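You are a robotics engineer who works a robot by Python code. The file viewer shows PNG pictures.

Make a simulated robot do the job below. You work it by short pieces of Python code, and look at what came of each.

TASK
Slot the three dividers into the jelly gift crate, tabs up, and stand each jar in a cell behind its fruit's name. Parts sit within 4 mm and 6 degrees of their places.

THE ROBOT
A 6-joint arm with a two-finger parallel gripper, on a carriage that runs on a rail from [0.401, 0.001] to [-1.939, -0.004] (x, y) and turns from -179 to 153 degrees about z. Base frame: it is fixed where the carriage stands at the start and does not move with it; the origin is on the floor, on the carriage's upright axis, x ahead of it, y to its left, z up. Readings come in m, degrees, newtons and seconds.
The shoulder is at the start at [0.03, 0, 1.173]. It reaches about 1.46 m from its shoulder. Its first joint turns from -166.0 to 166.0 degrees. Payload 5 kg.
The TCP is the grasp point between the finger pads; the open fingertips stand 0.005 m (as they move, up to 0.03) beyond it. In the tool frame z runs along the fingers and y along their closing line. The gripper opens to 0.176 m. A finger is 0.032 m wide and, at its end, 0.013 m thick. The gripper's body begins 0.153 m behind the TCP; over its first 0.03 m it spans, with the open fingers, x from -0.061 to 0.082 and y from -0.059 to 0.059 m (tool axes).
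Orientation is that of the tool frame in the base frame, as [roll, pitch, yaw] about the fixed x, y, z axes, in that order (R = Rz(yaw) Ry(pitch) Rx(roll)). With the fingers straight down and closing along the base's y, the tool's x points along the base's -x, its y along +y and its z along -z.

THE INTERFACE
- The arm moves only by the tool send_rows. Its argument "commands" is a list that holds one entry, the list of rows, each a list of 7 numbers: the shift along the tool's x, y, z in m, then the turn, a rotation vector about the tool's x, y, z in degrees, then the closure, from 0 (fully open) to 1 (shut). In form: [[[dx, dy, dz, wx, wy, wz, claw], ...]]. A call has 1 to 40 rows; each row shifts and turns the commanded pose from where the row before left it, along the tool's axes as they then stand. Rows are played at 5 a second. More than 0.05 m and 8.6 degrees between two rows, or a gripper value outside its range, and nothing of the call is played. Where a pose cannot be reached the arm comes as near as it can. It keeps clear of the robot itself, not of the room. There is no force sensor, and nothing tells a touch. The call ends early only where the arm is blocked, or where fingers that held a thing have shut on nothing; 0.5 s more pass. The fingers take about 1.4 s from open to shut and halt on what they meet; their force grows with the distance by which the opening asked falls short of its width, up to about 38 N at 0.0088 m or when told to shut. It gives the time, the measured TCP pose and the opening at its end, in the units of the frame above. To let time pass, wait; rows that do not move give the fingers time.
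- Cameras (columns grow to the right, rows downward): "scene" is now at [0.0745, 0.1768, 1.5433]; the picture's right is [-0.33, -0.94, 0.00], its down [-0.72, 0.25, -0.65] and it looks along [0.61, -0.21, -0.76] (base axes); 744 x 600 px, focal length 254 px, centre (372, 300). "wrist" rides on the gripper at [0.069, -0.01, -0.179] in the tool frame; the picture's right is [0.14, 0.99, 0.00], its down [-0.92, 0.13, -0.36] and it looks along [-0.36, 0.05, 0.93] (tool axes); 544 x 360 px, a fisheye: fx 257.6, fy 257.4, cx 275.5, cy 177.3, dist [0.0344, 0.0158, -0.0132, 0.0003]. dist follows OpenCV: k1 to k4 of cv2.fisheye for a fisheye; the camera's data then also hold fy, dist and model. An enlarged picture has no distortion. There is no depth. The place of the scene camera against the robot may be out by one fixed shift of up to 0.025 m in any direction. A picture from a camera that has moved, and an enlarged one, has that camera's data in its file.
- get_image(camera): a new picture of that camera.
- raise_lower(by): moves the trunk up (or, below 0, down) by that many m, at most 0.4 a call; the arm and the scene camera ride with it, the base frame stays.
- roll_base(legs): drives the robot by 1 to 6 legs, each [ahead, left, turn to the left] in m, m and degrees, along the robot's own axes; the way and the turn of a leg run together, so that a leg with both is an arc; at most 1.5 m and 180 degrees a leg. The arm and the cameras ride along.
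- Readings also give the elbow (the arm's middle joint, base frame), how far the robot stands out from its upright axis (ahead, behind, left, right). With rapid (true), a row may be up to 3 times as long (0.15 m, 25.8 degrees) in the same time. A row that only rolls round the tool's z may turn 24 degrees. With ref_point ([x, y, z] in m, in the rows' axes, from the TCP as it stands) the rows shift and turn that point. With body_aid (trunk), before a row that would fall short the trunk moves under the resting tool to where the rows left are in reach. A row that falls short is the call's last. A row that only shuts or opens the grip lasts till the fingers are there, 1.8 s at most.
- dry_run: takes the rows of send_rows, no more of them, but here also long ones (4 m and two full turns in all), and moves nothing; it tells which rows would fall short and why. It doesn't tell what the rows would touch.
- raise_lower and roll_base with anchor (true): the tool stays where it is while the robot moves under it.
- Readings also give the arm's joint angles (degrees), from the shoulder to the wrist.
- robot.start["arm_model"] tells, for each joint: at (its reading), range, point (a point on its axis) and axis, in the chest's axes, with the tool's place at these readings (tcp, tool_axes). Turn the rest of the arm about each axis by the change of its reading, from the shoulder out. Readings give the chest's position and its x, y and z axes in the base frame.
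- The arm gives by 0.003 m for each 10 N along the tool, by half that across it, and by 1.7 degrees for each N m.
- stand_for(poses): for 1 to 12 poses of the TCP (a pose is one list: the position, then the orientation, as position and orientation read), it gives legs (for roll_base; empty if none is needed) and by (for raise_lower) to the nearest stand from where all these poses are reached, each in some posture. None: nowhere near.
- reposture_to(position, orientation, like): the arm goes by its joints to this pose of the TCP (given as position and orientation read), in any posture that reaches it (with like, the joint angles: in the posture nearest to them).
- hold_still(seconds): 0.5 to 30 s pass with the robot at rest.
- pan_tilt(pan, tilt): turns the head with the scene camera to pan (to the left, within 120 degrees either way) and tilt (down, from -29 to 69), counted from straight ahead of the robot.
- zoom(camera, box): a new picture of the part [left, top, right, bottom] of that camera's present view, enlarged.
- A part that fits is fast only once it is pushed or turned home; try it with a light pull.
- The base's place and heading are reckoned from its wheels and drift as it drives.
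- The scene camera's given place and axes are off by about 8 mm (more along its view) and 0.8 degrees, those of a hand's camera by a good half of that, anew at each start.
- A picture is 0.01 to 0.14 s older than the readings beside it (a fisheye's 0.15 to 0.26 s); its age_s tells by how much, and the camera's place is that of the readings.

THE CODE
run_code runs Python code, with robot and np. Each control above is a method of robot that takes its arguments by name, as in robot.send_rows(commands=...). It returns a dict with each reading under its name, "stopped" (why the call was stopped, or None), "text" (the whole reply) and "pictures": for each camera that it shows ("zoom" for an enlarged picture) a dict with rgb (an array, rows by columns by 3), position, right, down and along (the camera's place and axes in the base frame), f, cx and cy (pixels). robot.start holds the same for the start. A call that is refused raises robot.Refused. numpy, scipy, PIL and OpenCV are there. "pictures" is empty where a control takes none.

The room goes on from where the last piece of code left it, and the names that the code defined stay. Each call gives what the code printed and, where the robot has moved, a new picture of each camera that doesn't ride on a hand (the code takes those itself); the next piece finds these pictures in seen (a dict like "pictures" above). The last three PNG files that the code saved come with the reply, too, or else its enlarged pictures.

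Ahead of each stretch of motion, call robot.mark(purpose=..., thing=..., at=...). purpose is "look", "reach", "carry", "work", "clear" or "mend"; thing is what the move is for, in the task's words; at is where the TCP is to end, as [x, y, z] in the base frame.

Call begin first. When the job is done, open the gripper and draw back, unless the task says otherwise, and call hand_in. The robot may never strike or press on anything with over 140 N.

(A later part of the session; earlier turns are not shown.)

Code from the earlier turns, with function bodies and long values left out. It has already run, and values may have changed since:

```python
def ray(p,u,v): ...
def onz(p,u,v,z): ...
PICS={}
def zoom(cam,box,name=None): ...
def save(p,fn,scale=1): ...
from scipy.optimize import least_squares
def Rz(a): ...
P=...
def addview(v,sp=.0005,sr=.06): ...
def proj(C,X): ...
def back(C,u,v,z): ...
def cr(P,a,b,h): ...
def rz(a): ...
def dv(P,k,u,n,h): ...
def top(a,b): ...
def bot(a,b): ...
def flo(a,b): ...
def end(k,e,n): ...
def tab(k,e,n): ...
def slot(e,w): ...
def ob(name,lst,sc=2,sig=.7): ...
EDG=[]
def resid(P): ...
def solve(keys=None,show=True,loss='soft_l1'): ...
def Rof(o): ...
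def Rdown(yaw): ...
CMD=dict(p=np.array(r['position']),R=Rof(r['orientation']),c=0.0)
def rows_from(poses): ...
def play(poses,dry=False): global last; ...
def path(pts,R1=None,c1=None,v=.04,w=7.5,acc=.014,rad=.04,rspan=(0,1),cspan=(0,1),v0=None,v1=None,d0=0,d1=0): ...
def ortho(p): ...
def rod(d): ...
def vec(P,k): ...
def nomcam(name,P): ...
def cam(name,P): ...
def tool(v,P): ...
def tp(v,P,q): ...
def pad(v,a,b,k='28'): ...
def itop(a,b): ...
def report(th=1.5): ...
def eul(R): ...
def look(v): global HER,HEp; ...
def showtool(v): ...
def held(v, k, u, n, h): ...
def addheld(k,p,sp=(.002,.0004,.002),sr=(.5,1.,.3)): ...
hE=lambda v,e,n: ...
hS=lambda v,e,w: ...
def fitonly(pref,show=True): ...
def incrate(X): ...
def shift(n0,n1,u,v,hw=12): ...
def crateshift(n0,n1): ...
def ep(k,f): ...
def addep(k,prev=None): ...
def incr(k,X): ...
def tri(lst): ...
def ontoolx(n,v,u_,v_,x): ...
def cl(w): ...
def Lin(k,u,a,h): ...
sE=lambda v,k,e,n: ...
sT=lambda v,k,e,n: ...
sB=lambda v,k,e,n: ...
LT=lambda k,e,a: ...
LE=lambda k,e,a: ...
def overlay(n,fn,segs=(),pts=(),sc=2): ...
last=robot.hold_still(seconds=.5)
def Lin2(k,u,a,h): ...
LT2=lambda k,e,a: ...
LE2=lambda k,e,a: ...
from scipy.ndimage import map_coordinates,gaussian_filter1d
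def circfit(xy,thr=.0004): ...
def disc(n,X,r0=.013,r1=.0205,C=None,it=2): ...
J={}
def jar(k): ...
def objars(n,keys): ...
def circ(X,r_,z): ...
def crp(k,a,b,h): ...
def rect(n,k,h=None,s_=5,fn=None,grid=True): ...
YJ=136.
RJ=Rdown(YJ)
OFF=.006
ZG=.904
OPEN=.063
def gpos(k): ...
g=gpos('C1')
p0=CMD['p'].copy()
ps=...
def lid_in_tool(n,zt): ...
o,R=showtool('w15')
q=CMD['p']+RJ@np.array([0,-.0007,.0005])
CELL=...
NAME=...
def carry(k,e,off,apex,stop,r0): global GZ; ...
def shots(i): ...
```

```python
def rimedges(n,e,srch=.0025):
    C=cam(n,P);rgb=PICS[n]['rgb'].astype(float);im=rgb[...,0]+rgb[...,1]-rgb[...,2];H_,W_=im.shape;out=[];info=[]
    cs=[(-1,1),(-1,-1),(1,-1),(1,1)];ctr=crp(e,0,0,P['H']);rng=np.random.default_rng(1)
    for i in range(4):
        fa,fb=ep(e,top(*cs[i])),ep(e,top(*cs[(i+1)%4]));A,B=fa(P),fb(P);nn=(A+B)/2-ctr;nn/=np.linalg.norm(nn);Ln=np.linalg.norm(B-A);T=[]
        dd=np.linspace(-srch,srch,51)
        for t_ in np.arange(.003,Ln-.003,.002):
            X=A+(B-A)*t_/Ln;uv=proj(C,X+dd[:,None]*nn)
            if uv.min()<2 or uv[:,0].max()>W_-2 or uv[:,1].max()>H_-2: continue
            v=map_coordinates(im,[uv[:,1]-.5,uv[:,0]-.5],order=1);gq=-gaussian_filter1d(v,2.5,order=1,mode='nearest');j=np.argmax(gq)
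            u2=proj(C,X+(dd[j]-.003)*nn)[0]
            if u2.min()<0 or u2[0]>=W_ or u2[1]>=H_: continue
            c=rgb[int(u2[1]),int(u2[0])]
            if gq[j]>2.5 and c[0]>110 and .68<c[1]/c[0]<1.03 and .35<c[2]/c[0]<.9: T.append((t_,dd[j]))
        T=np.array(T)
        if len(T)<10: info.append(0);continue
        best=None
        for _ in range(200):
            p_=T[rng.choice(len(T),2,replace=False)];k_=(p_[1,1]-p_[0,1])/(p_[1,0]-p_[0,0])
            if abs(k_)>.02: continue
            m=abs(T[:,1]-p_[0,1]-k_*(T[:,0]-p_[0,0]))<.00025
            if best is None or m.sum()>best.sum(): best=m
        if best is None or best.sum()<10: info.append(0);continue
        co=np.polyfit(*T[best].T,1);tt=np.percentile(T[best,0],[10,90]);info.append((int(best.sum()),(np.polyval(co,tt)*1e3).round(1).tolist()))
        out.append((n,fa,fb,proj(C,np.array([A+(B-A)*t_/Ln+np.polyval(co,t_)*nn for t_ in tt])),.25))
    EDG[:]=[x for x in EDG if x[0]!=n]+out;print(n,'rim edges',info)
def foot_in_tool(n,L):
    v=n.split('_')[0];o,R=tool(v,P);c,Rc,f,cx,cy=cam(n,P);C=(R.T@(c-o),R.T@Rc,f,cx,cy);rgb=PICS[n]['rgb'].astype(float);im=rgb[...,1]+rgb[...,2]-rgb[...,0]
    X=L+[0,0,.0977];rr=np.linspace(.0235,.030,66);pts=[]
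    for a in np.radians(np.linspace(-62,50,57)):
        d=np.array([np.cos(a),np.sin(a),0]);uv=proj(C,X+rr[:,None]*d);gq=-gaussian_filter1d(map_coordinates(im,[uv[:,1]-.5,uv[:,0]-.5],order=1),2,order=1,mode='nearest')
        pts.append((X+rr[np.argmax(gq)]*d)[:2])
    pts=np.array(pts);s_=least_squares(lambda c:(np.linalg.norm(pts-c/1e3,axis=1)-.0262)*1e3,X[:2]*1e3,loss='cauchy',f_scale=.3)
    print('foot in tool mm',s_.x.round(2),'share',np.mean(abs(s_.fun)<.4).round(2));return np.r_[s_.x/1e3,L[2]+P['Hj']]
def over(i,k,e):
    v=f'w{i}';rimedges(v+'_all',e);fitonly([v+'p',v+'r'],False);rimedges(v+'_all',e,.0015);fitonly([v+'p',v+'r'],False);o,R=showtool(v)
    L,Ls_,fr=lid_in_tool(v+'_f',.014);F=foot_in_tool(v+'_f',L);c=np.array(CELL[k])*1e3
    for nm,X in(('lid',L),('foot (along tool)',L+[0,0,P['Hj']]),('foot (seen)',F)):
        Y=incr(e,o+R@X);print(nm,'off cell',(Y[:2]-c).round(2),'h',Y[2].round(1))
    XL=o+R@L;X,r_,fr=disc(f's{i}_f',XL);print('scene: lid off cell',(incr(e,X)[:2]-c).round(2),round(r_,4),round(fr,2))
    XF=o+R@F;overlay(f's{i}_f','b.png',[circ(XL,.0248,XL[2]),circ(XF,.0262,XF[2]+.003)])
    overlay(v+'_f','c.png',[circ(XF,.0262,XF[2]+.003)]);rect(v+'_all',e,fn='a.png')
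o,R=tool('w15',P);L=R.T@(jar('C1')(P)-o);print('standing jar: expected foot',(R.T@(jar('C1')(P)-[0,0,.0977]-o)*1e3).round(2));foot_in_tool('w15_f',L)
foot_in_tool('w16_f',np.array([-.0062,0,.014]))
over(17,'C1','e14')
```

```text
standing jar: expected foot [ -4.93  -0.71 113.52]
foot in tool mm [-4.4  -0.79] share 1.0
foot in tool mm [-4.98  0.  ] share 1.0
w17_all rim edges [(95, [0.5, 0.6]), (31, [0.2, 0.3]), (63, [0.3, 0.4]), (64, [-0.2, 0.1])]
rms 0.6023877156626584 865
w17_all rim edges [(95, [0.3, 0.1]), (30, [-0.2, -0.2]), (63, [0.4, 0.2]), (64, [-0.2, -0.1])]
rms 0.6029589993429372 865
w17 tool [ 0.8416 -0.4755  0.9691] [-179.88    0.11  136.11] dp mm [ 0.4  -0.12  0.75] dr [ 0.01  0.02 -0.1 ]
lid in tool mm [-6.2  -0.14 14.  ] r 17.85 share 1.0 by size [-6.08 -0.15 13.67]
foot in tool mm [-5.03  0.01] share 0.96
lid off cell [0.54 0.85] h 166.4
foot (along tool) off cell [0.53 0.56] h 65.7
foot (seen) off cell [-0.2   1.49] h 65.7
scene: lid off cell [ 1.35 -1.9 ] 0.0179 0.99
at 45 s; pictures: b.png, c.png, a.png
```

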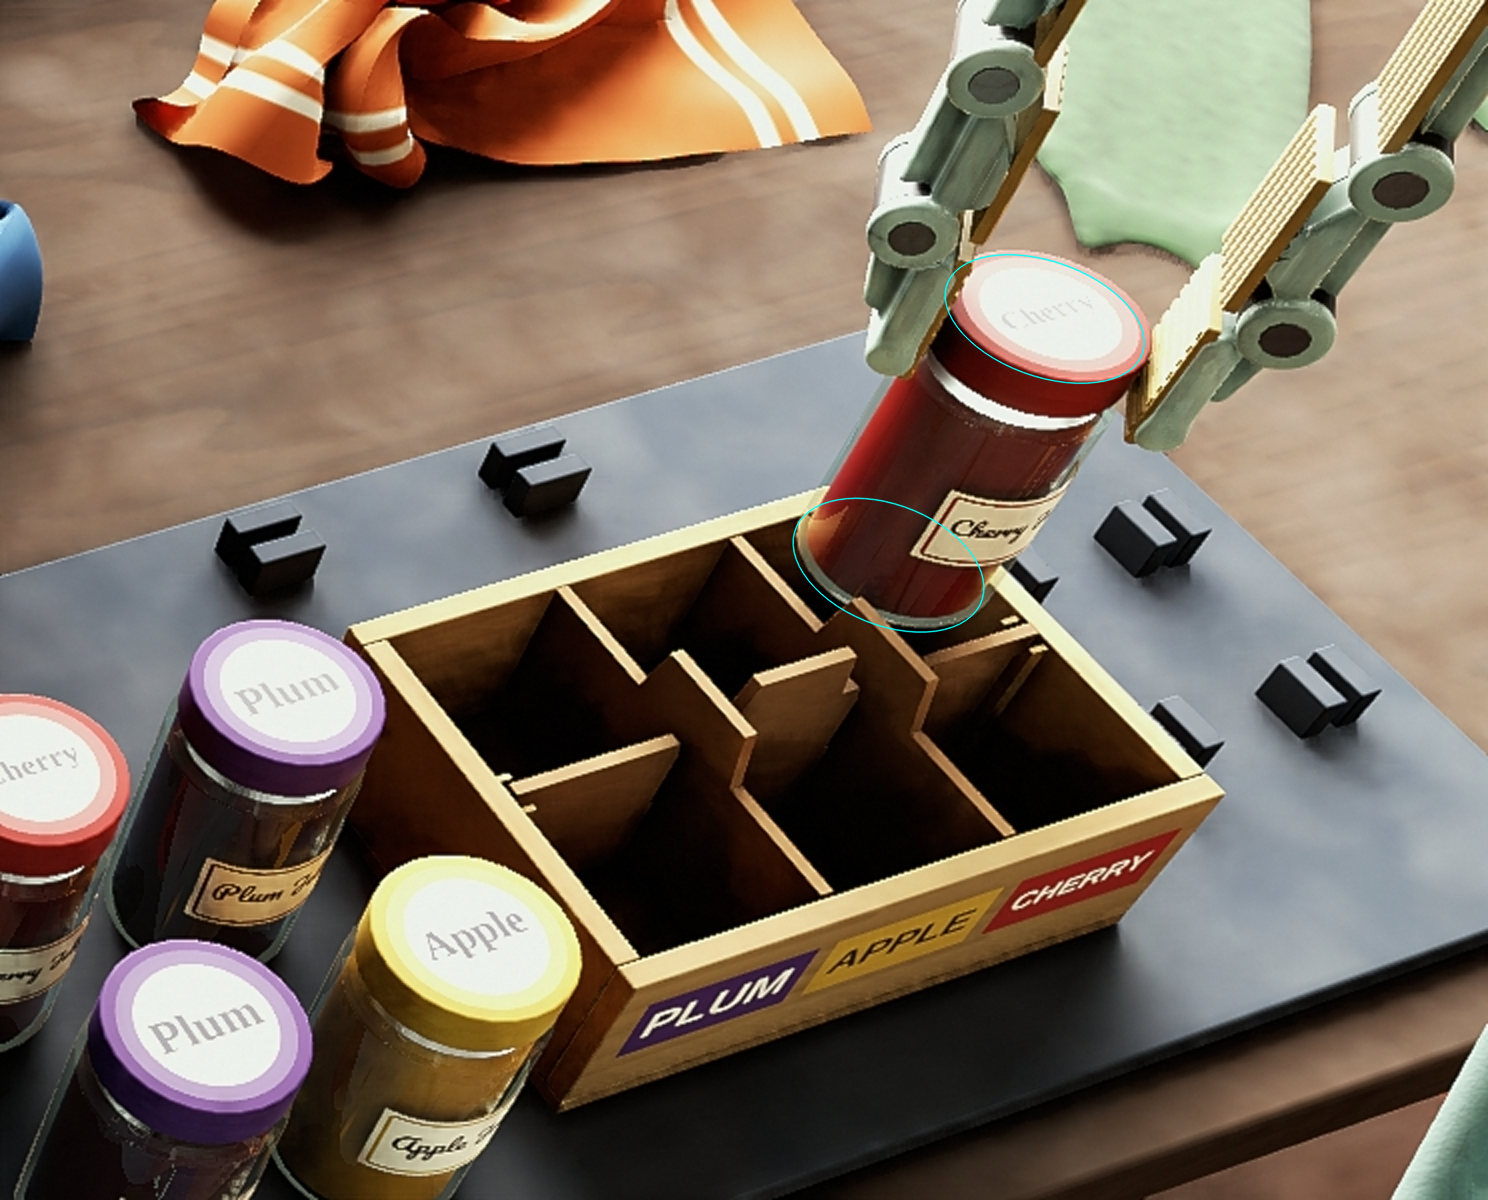

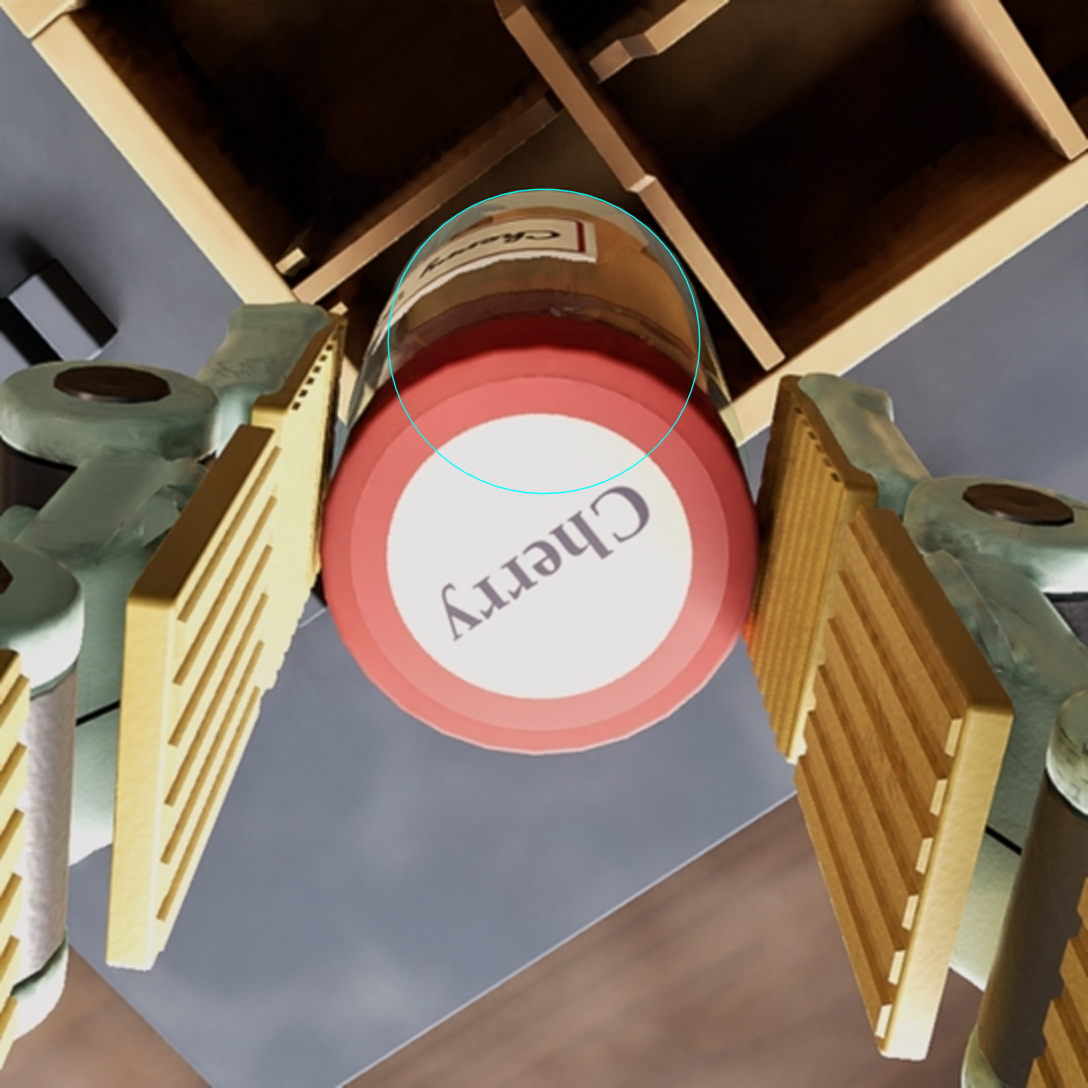

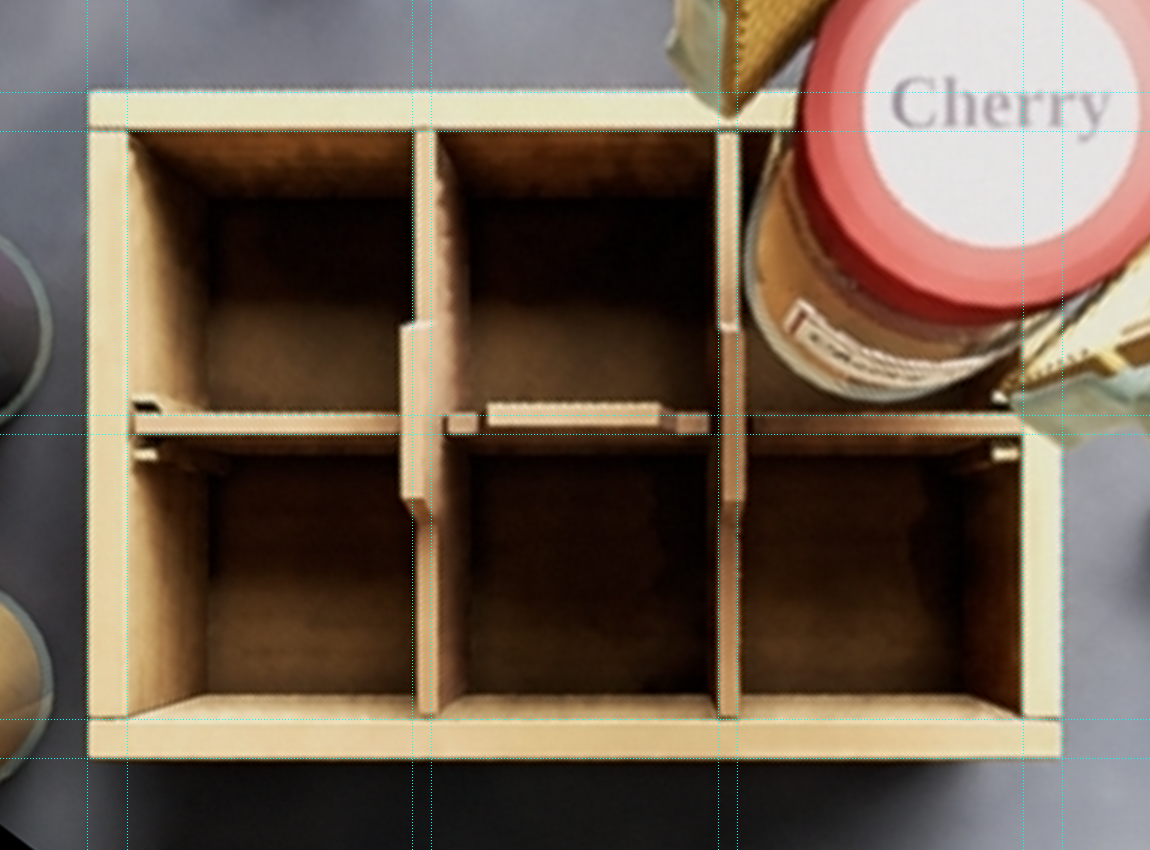

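```python
def lower(da,db):
    q=CMD['p']+rz(1.)@np.array([da,db,0])/1e3
    ps=path([q+[0,0,-.002],[q[0],q[1],GZ+.0053]],None,v=.012,acc=.005,rad=.001,v0=.005,d0=.008,v1=.003,d1=.004)
    play(ps+[ps[-1]])
lower(-.1,-.7);shots(18)
print('jar in hand',shift('w17_f','w18_f',540,560));crateshift('s17_f','s18_f')
save(PICS['w18_all'],'a.png',2);save(PICS['s18_f'],'c.png',2)
```

```text
10 rows; stopped: None | pos [0.8411, -0.477, 0.9092] ori [-179.9, 0.2, 135.9] w 0.0533 | cmd [ 0.8409 -0.4771  0.9088] [180.   0. 136.] | err mm [0.2 0.1 0.4]
HE [ 0.0689 -0.0111 -0.1787] [-17.5185 -15.0445  80.9477]
tool by camera [ 0.8404 -0.4774  0.9088] [179.99   0.14 136.04]
jar in hand (0.0, 0.0, 1.0)
crate px shift [(0.0, 0.0, 1.0), (0.0, 0.0, 1.0), (0.0, 0.0, 1.0), (0.125, 0.0, 1.0)] ref (0.0, 0.0, 1.0)
at 47 s; pictures: scene, a.png, c.png
```

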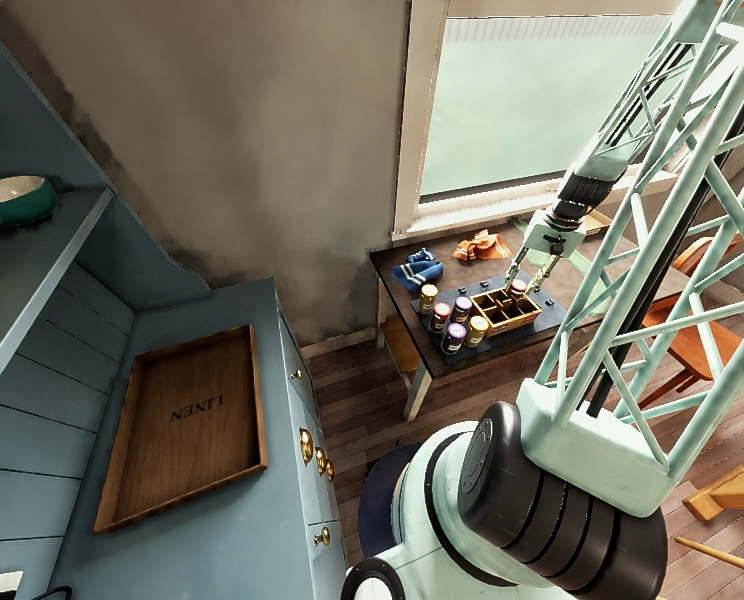

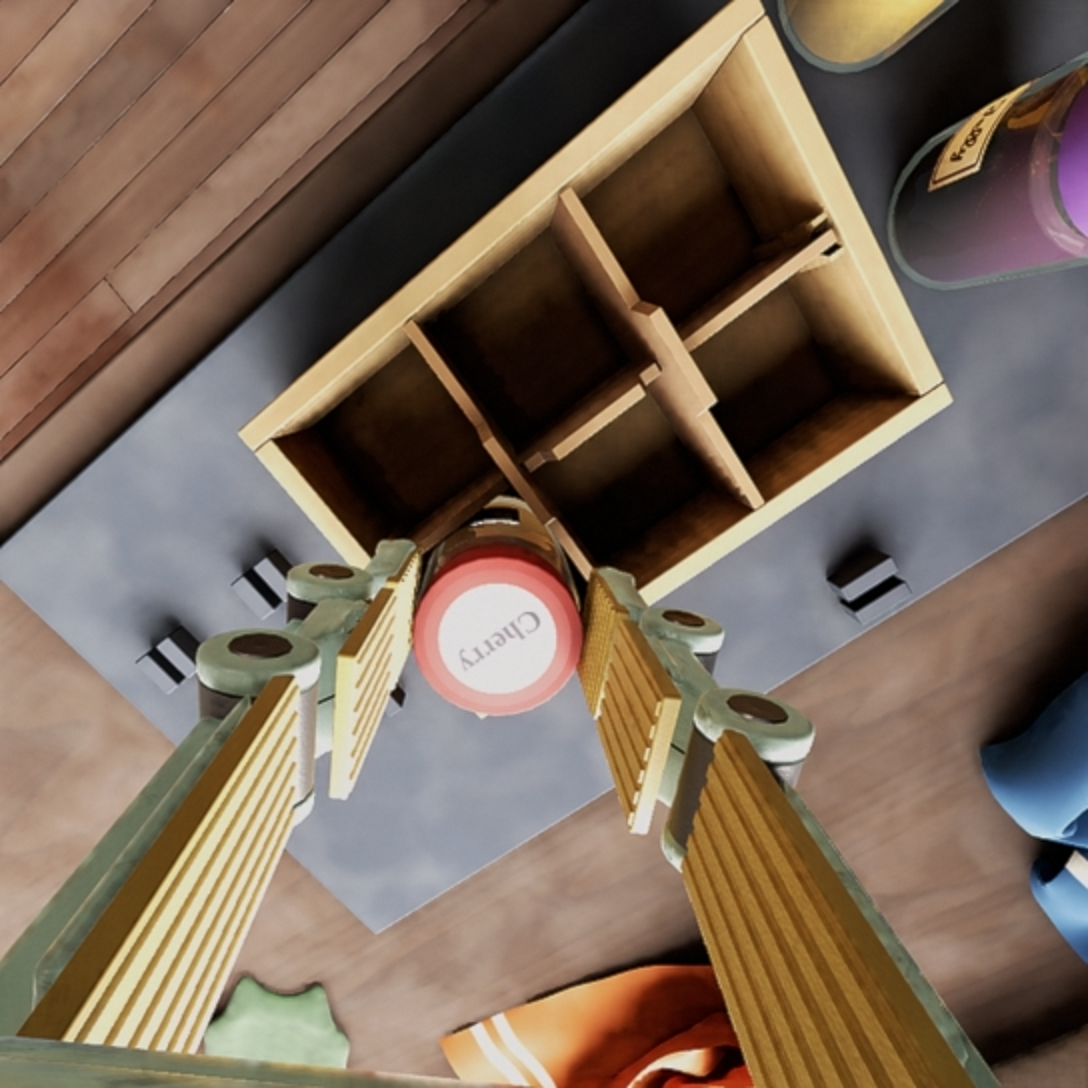

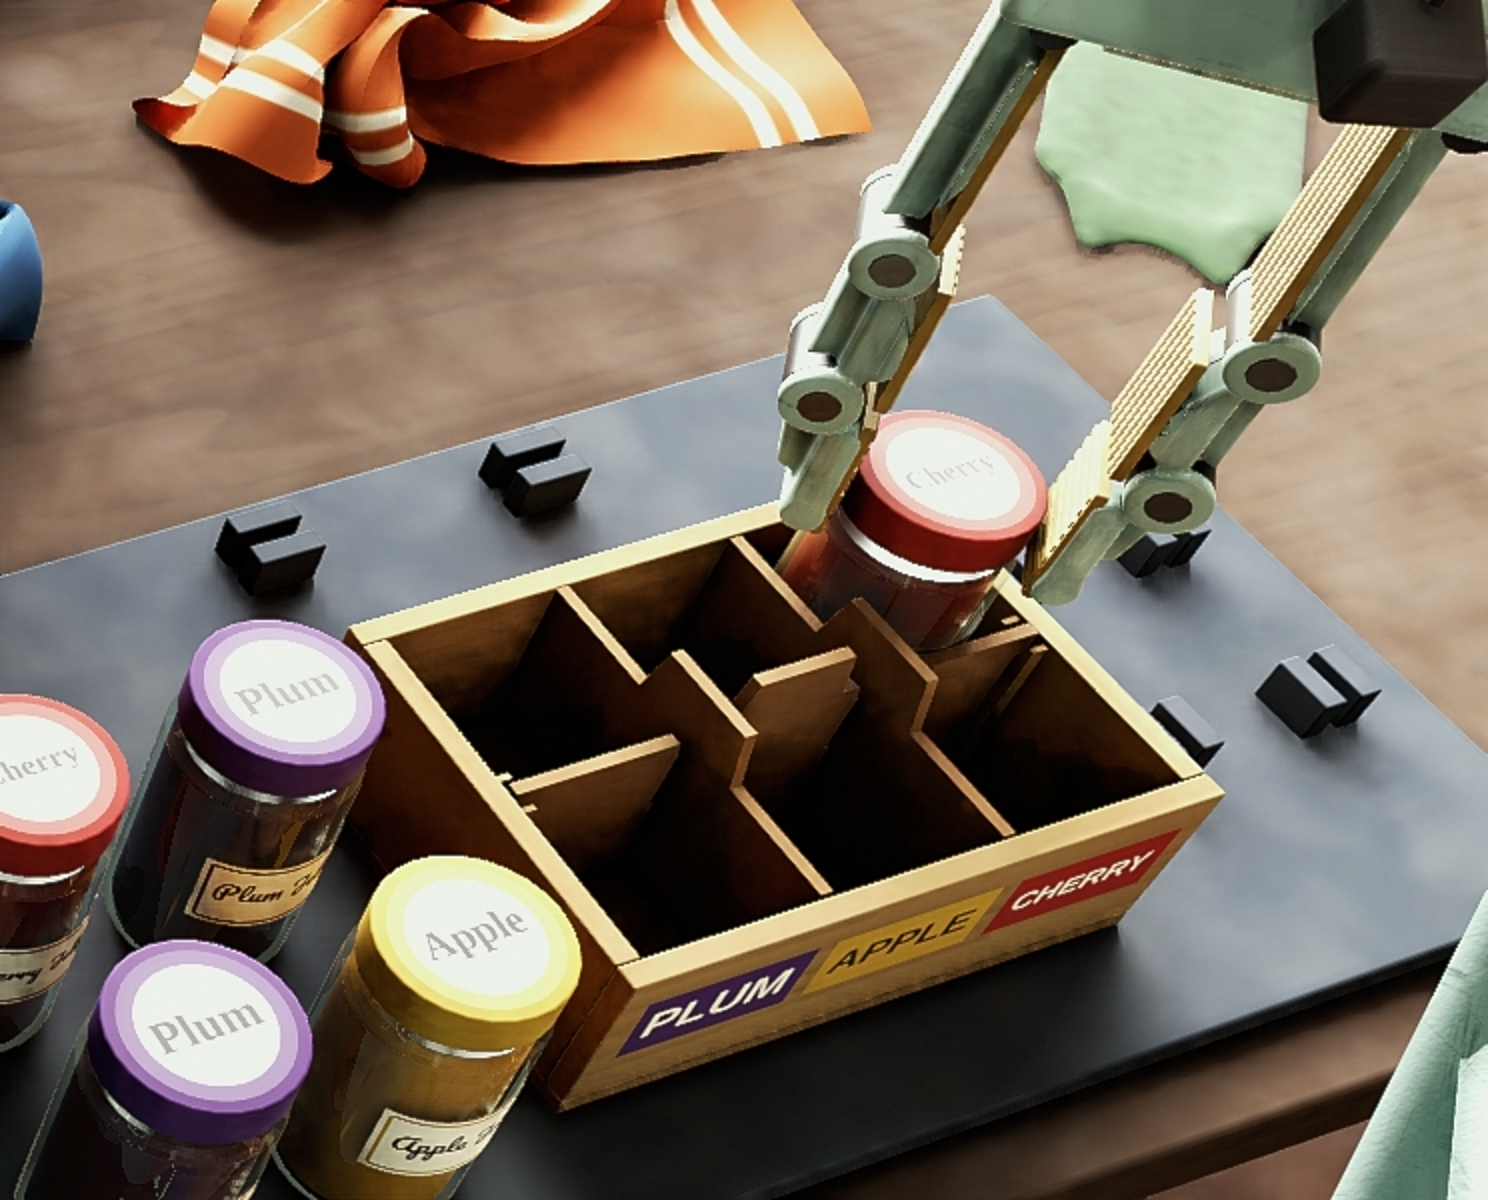

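```python
OPEN=.065;ZG=.903
def release(k):
    robot.mark(purpose='clear',thing=NAME[k],at=[float(x) for x in CMD['p']])
    play([(CMD['p'],CMD['R'],cl(OPEN))])
def reach(k,i):
    g=gpos(k);p0=CMD['p'].copy()
    robot.mark(purpose='reach',thing=NAME[k],at=[float(x) for x in g])
    ps=path([[p0[0],p0[1],.962],[g[0],g[1],.962],g],RJ,cl(OPEN),v=.045,acc=.011,rad=[.033,.033],v0=.016,d0=.025,v1=.013,d1=.035)
    play(ps+[ps[-1]]);shots(i)
    return lid_in_tool(f'w{i}_f',.0145)
release('C1');L,Ls_,fr=reach('C2',19)
print('placed jar shift',shift('s18_f','s19_f',955,470))
save(PICS['w19_all'],'a.png',2);save(PICS['s19_f'],'c.png',2)
```

```text
1 rows; stopped: None | pos [0.8402, -0.4757, 0.9079] ori [-179.9, 0.2, 135.9] w 0.0651 | cmd [ 0.8409 -0.4771  0.9088] [180.   0. 136.] | err mm [-0.7  1.4 -0.9]
16 rows; stopped: None | pos [0.8336, -0.1819, 0.8988] ori [180.0, 0.2, 135.9] w 0.0651 | cmd [ 0.8342 -0.1826  0.903 ] [180.   0. 136.] | err mm [-0.6  0.7 -4.2]
HE [ 0.0674 -0.0097 -0.1803] [-17.499  -15.1372  80.9347]
tool by camera [ 0.8348 -0.1825  0.9   ] [179.96   0.19 136.04]
lid in tool mm [-7.76 -0.22 14.5 ] r 18.11 share 1.0 by size [-6.57 -0.37 11.44]
placed jar shift (-0.75, 0.0, 0.93)
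at 51 s; pictures: scene, a.png, c.png
```

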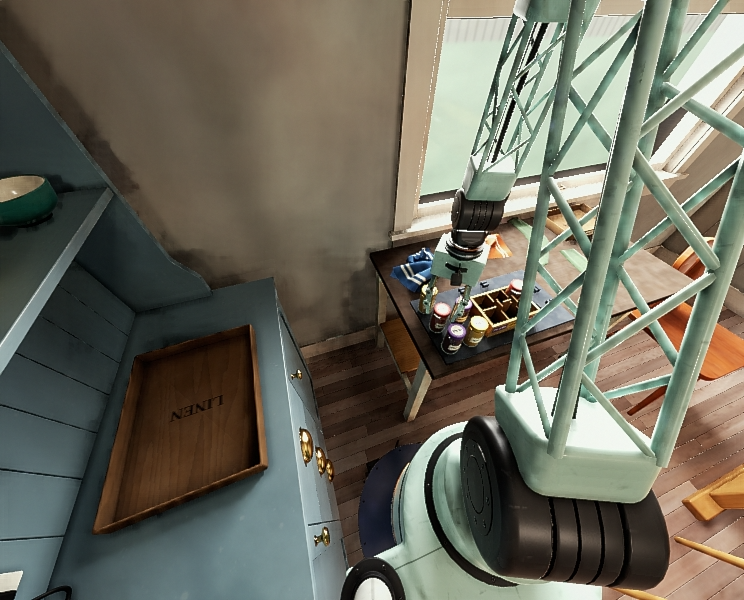

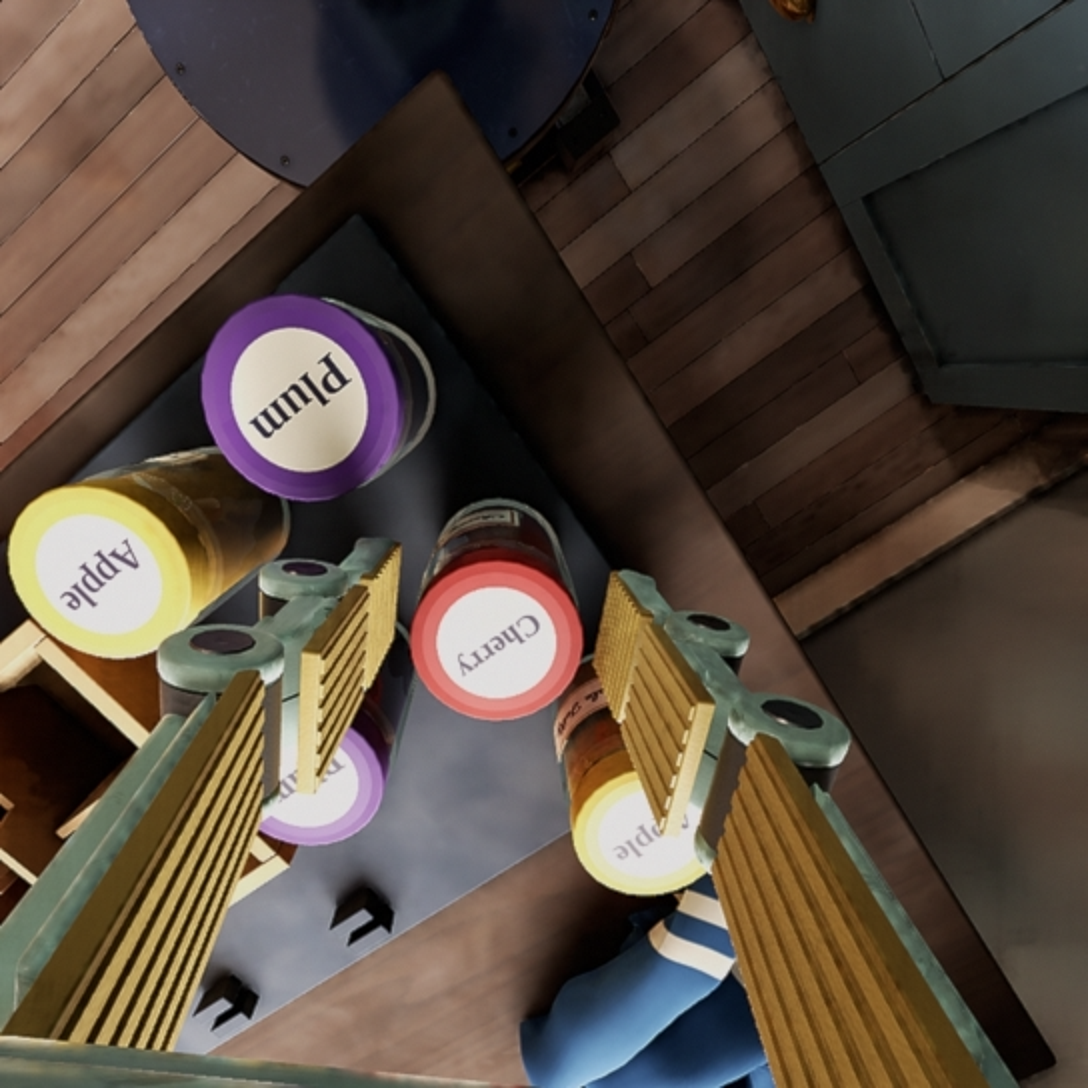

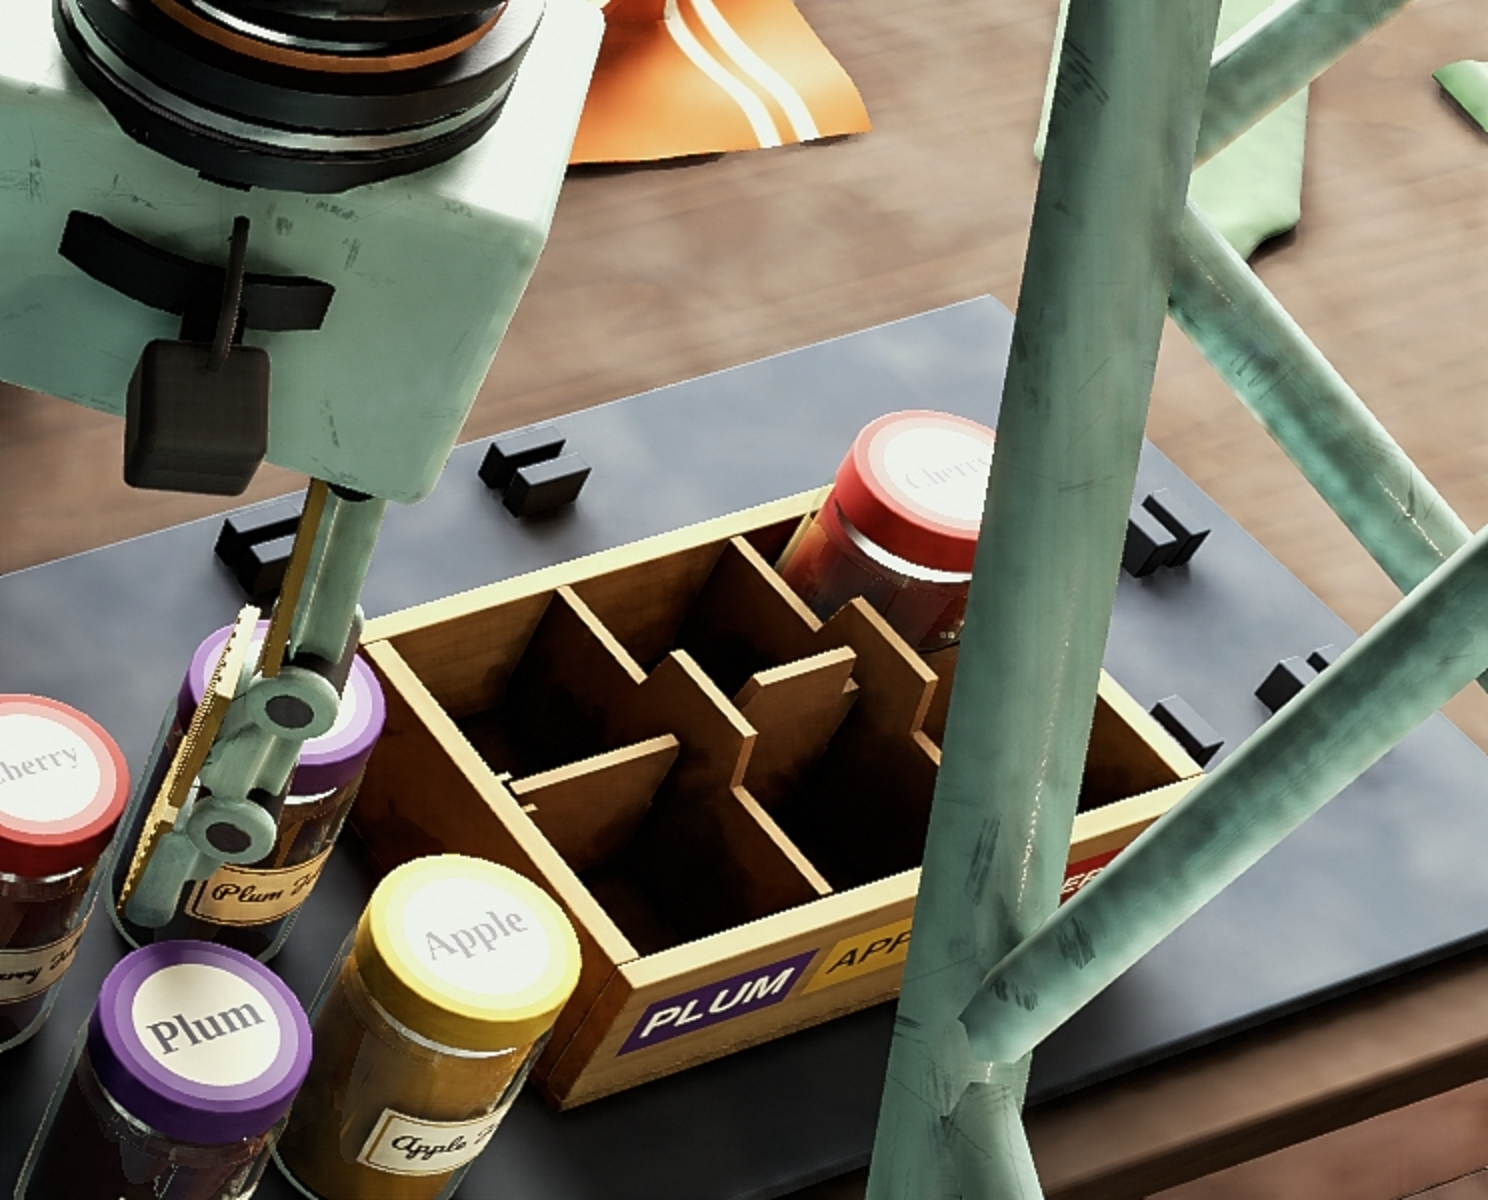

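```python
print(last['text'])
def dry(pts):
    p,rows=CMD['p'],[]
    for q in pts: rows.append([*map(float,CMD['R'].T@(np.array(q)-p)),0,0,0,float(CMD['c'])]);p=np.array(q)
    return robot.dry_run(commands=[rows])['text']
for k in('C2','A2','A1','P1','P2'):
    g=gpos(k);t=crp('e14',*CELL[k],0)+RJ[:,0]*OFF;t[2]=g[2]
    print(k,dry([g,g+[0,0,.12],t+[0,0,.12],t+[0,0,.005]]))
objars('w19_all',['P2','A1','C2','A2']);fitonly(['w19p','w19r']);o,R=showtool('w19');print(R.T@(jar('C2')(P)-o))
```

```text
clock: 51.1
position: [0.8336, -0.1819, 0.8988]
orientation: [180.0, 0.2, 135.9]
grip_width: 0.0651
joint angles: [22.7, 32.2, 0.0, 143.1, -1.2, 4.6, 22.4]
elbow: [0.7571, -0.1473, 1.6996]
joints allow a turn about the tool's z of: [150.0, -200.0]
trunk travel left (down, up): [-0.14, 0.21]
robot x, y, heading: [0.3708, 0.0031, -0.2]
stands out: [0.532, 2.541, 0.348, 0.251]
chest position: [0.3725, -0.0005, 1.1726]
chest axes: [[1.0, -0.0031, 0.0], [0.0031, 1.0, 0.0], [0.0, 0.0, 1.0]]
head pan, tilt: [-19.4, 49.8]
C2 every row is in reach
A2 every row is in reach
A1 every row is in reach
P1 every row is in reach
P2 would fall short: row 1, 2 (row 1: joint 3 at its end (1 is at the shoulder); short by 0.049 m and 0.0 degrees; another posture of the arm reaches the last pose; with body_aid the robot looks for a place from which the rows are in reach)
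rms 0.59313925843155 897

w19 tool [ 0.8342 -0.1823  0.8996] [-179.98    0.13  136.08] dp mm [-0.03 -0.54  0.21] dr [ 0.07 -0.04 -0.06]
[-0.0062 -0.0003  0.0102]
at 51 s; pictures: scene
```

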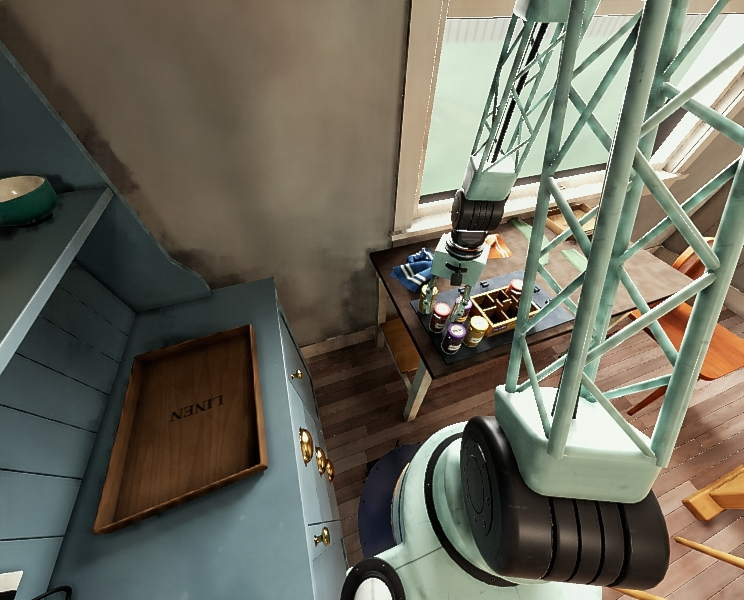

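```python
def grip(i,dy=0):
    q=CMD['p']+RJ@np.array([0,dy,0])
    play(([(q,RJ,cl(.06))] if dy else [])+[(q,RJ,cl(.04))]);shots(i)
    assert .05<last['grip_width']<.056
    L,Ls_,fr=lid_in_tool(f'w{i}_f',.013);foot_in_tool(f'w{i}_f',Ls_);return Ls_
def over(i,k,e,dep):
    v=f'w{i}';rimedges(v+'_all',e);fitonly([v+'p',v+'r'],False);rimedges(v+'_all',e,.0015);fitonly([v+'p',v+'r'],False);o,R=showtool(v)
    L,Ls_,fr=lid_in_tool(v+'_f',dep);F=foot_in_tool(v+'_f',L)-[.0005,0,0];c=np.array(CELL[k])*1e3
    for nm,X in(('lid',L),('foot (along tool)',L+[0,0,P['Hj']]),('foot (seen)',F)):
        Y=incr(e,o+R@X);print(nm,'off cell',(Y[:2]-c).round(2),'h',Y[2].round(1))
    XL=o+R@L;X,r_,fr=disc(f's{i}_f',XL);print('scene: lid off cell',(incr(e,X)[:2]-c).round(2),round(r_,4),round(fr,2))
    XF=o+R@F;overlay(f's{i}_f','b.png',[circ(XL,.0248,XL[2]),circ(XF,.0262,XF[2]+.003)])
    overlay(v+'_f','c.png',[circ(XF,.0262,XF[2]+.003)]);rect(v+'_all',e,fn='a.png')
Lg=grip(20)
carry('C2','e14',.0063,.13,.065,.05);shots(21)
print('jar in hand',shift('w20_f','w21_f',540,560));over(21,'C2','e14',Lg[2])
```

```text
1 rows; stopped: None | pos [0.8336, -0.182, 0.8988] ori [180.0, 0.2, 135.9] w 0.0536 | cmd [ 0.8342 -0.1826  0.903 ] [180.   0. 136.] | err mm [-0.6  0.6 -4.2]
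HE [ 0.0674 -0.0098 -0.1802] [-17.5332 -15.09    80.9287]
tool by camera [ 0.8348 -0.1826  0.8999] [179.91   0.18 136.05]
lid in tool mm [-7.39  0.09 13.  ] r 17.98 share 1.0 by size [-6.72  0.01 11.28]
foot in tool mm [-5.76 -0.5 ] share 0.98
20 rows; stopped: None | pos [0.7798, -0.4783, 0.9678] ori [180.0, 0.0, 136.1] w 0.0536 | cmd [ 0.7801 -0.4773  0.968 ] [180.   0. 136.] | err mm [-0.3 -1.  -0.2]
HE [ 0.0681 -0.0094 -0.1792] [-17.5958 -15.3127  80.9657]
tool by camera [ 0.781  -0.4788  0.9681] [179.99   0.17 136.18]
jar in hand (-0.125, 0.0, 1.0)
w21_all rim edges [(84, [-0.3, -0.4]), 0, (49, [1.1, 1.1]), (62, [-0.8, -0.9])]
rms 0.5866413334880654 927
w21_all rim edges [(84, [0.1, -0.0]), 0, (48, [0.1, 0.1]), (63, [-0.1, 0.0])]
rms 0.5866550719692012 927
w21 tool [ 0.7808 -0.4777  0.9668] [179.98   0.06 136.19] dp mm [ 0.67 -0.89  0.88] dr [0.1  0.03 0.  ]
lid in tool mm [-6.73 -0.02 11.28] r 17.81 share 1.0 by size [-6.76 -0.02 11.36]
foot in tool mm [-5.89 -0.55] share 0.96
lid off cell [ 0.97 -0.68] h 166.9
foot (along tool) off cell [ 1.08 -0.73] h 66.2
foot (seen) off cell [ 0.48 -0.87] h 66.2
scene: lid off cell [ 1.23 -2.41] 0.0179 0.93
at 56 s; pictures: scene, b.png, c.png, a.png
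```

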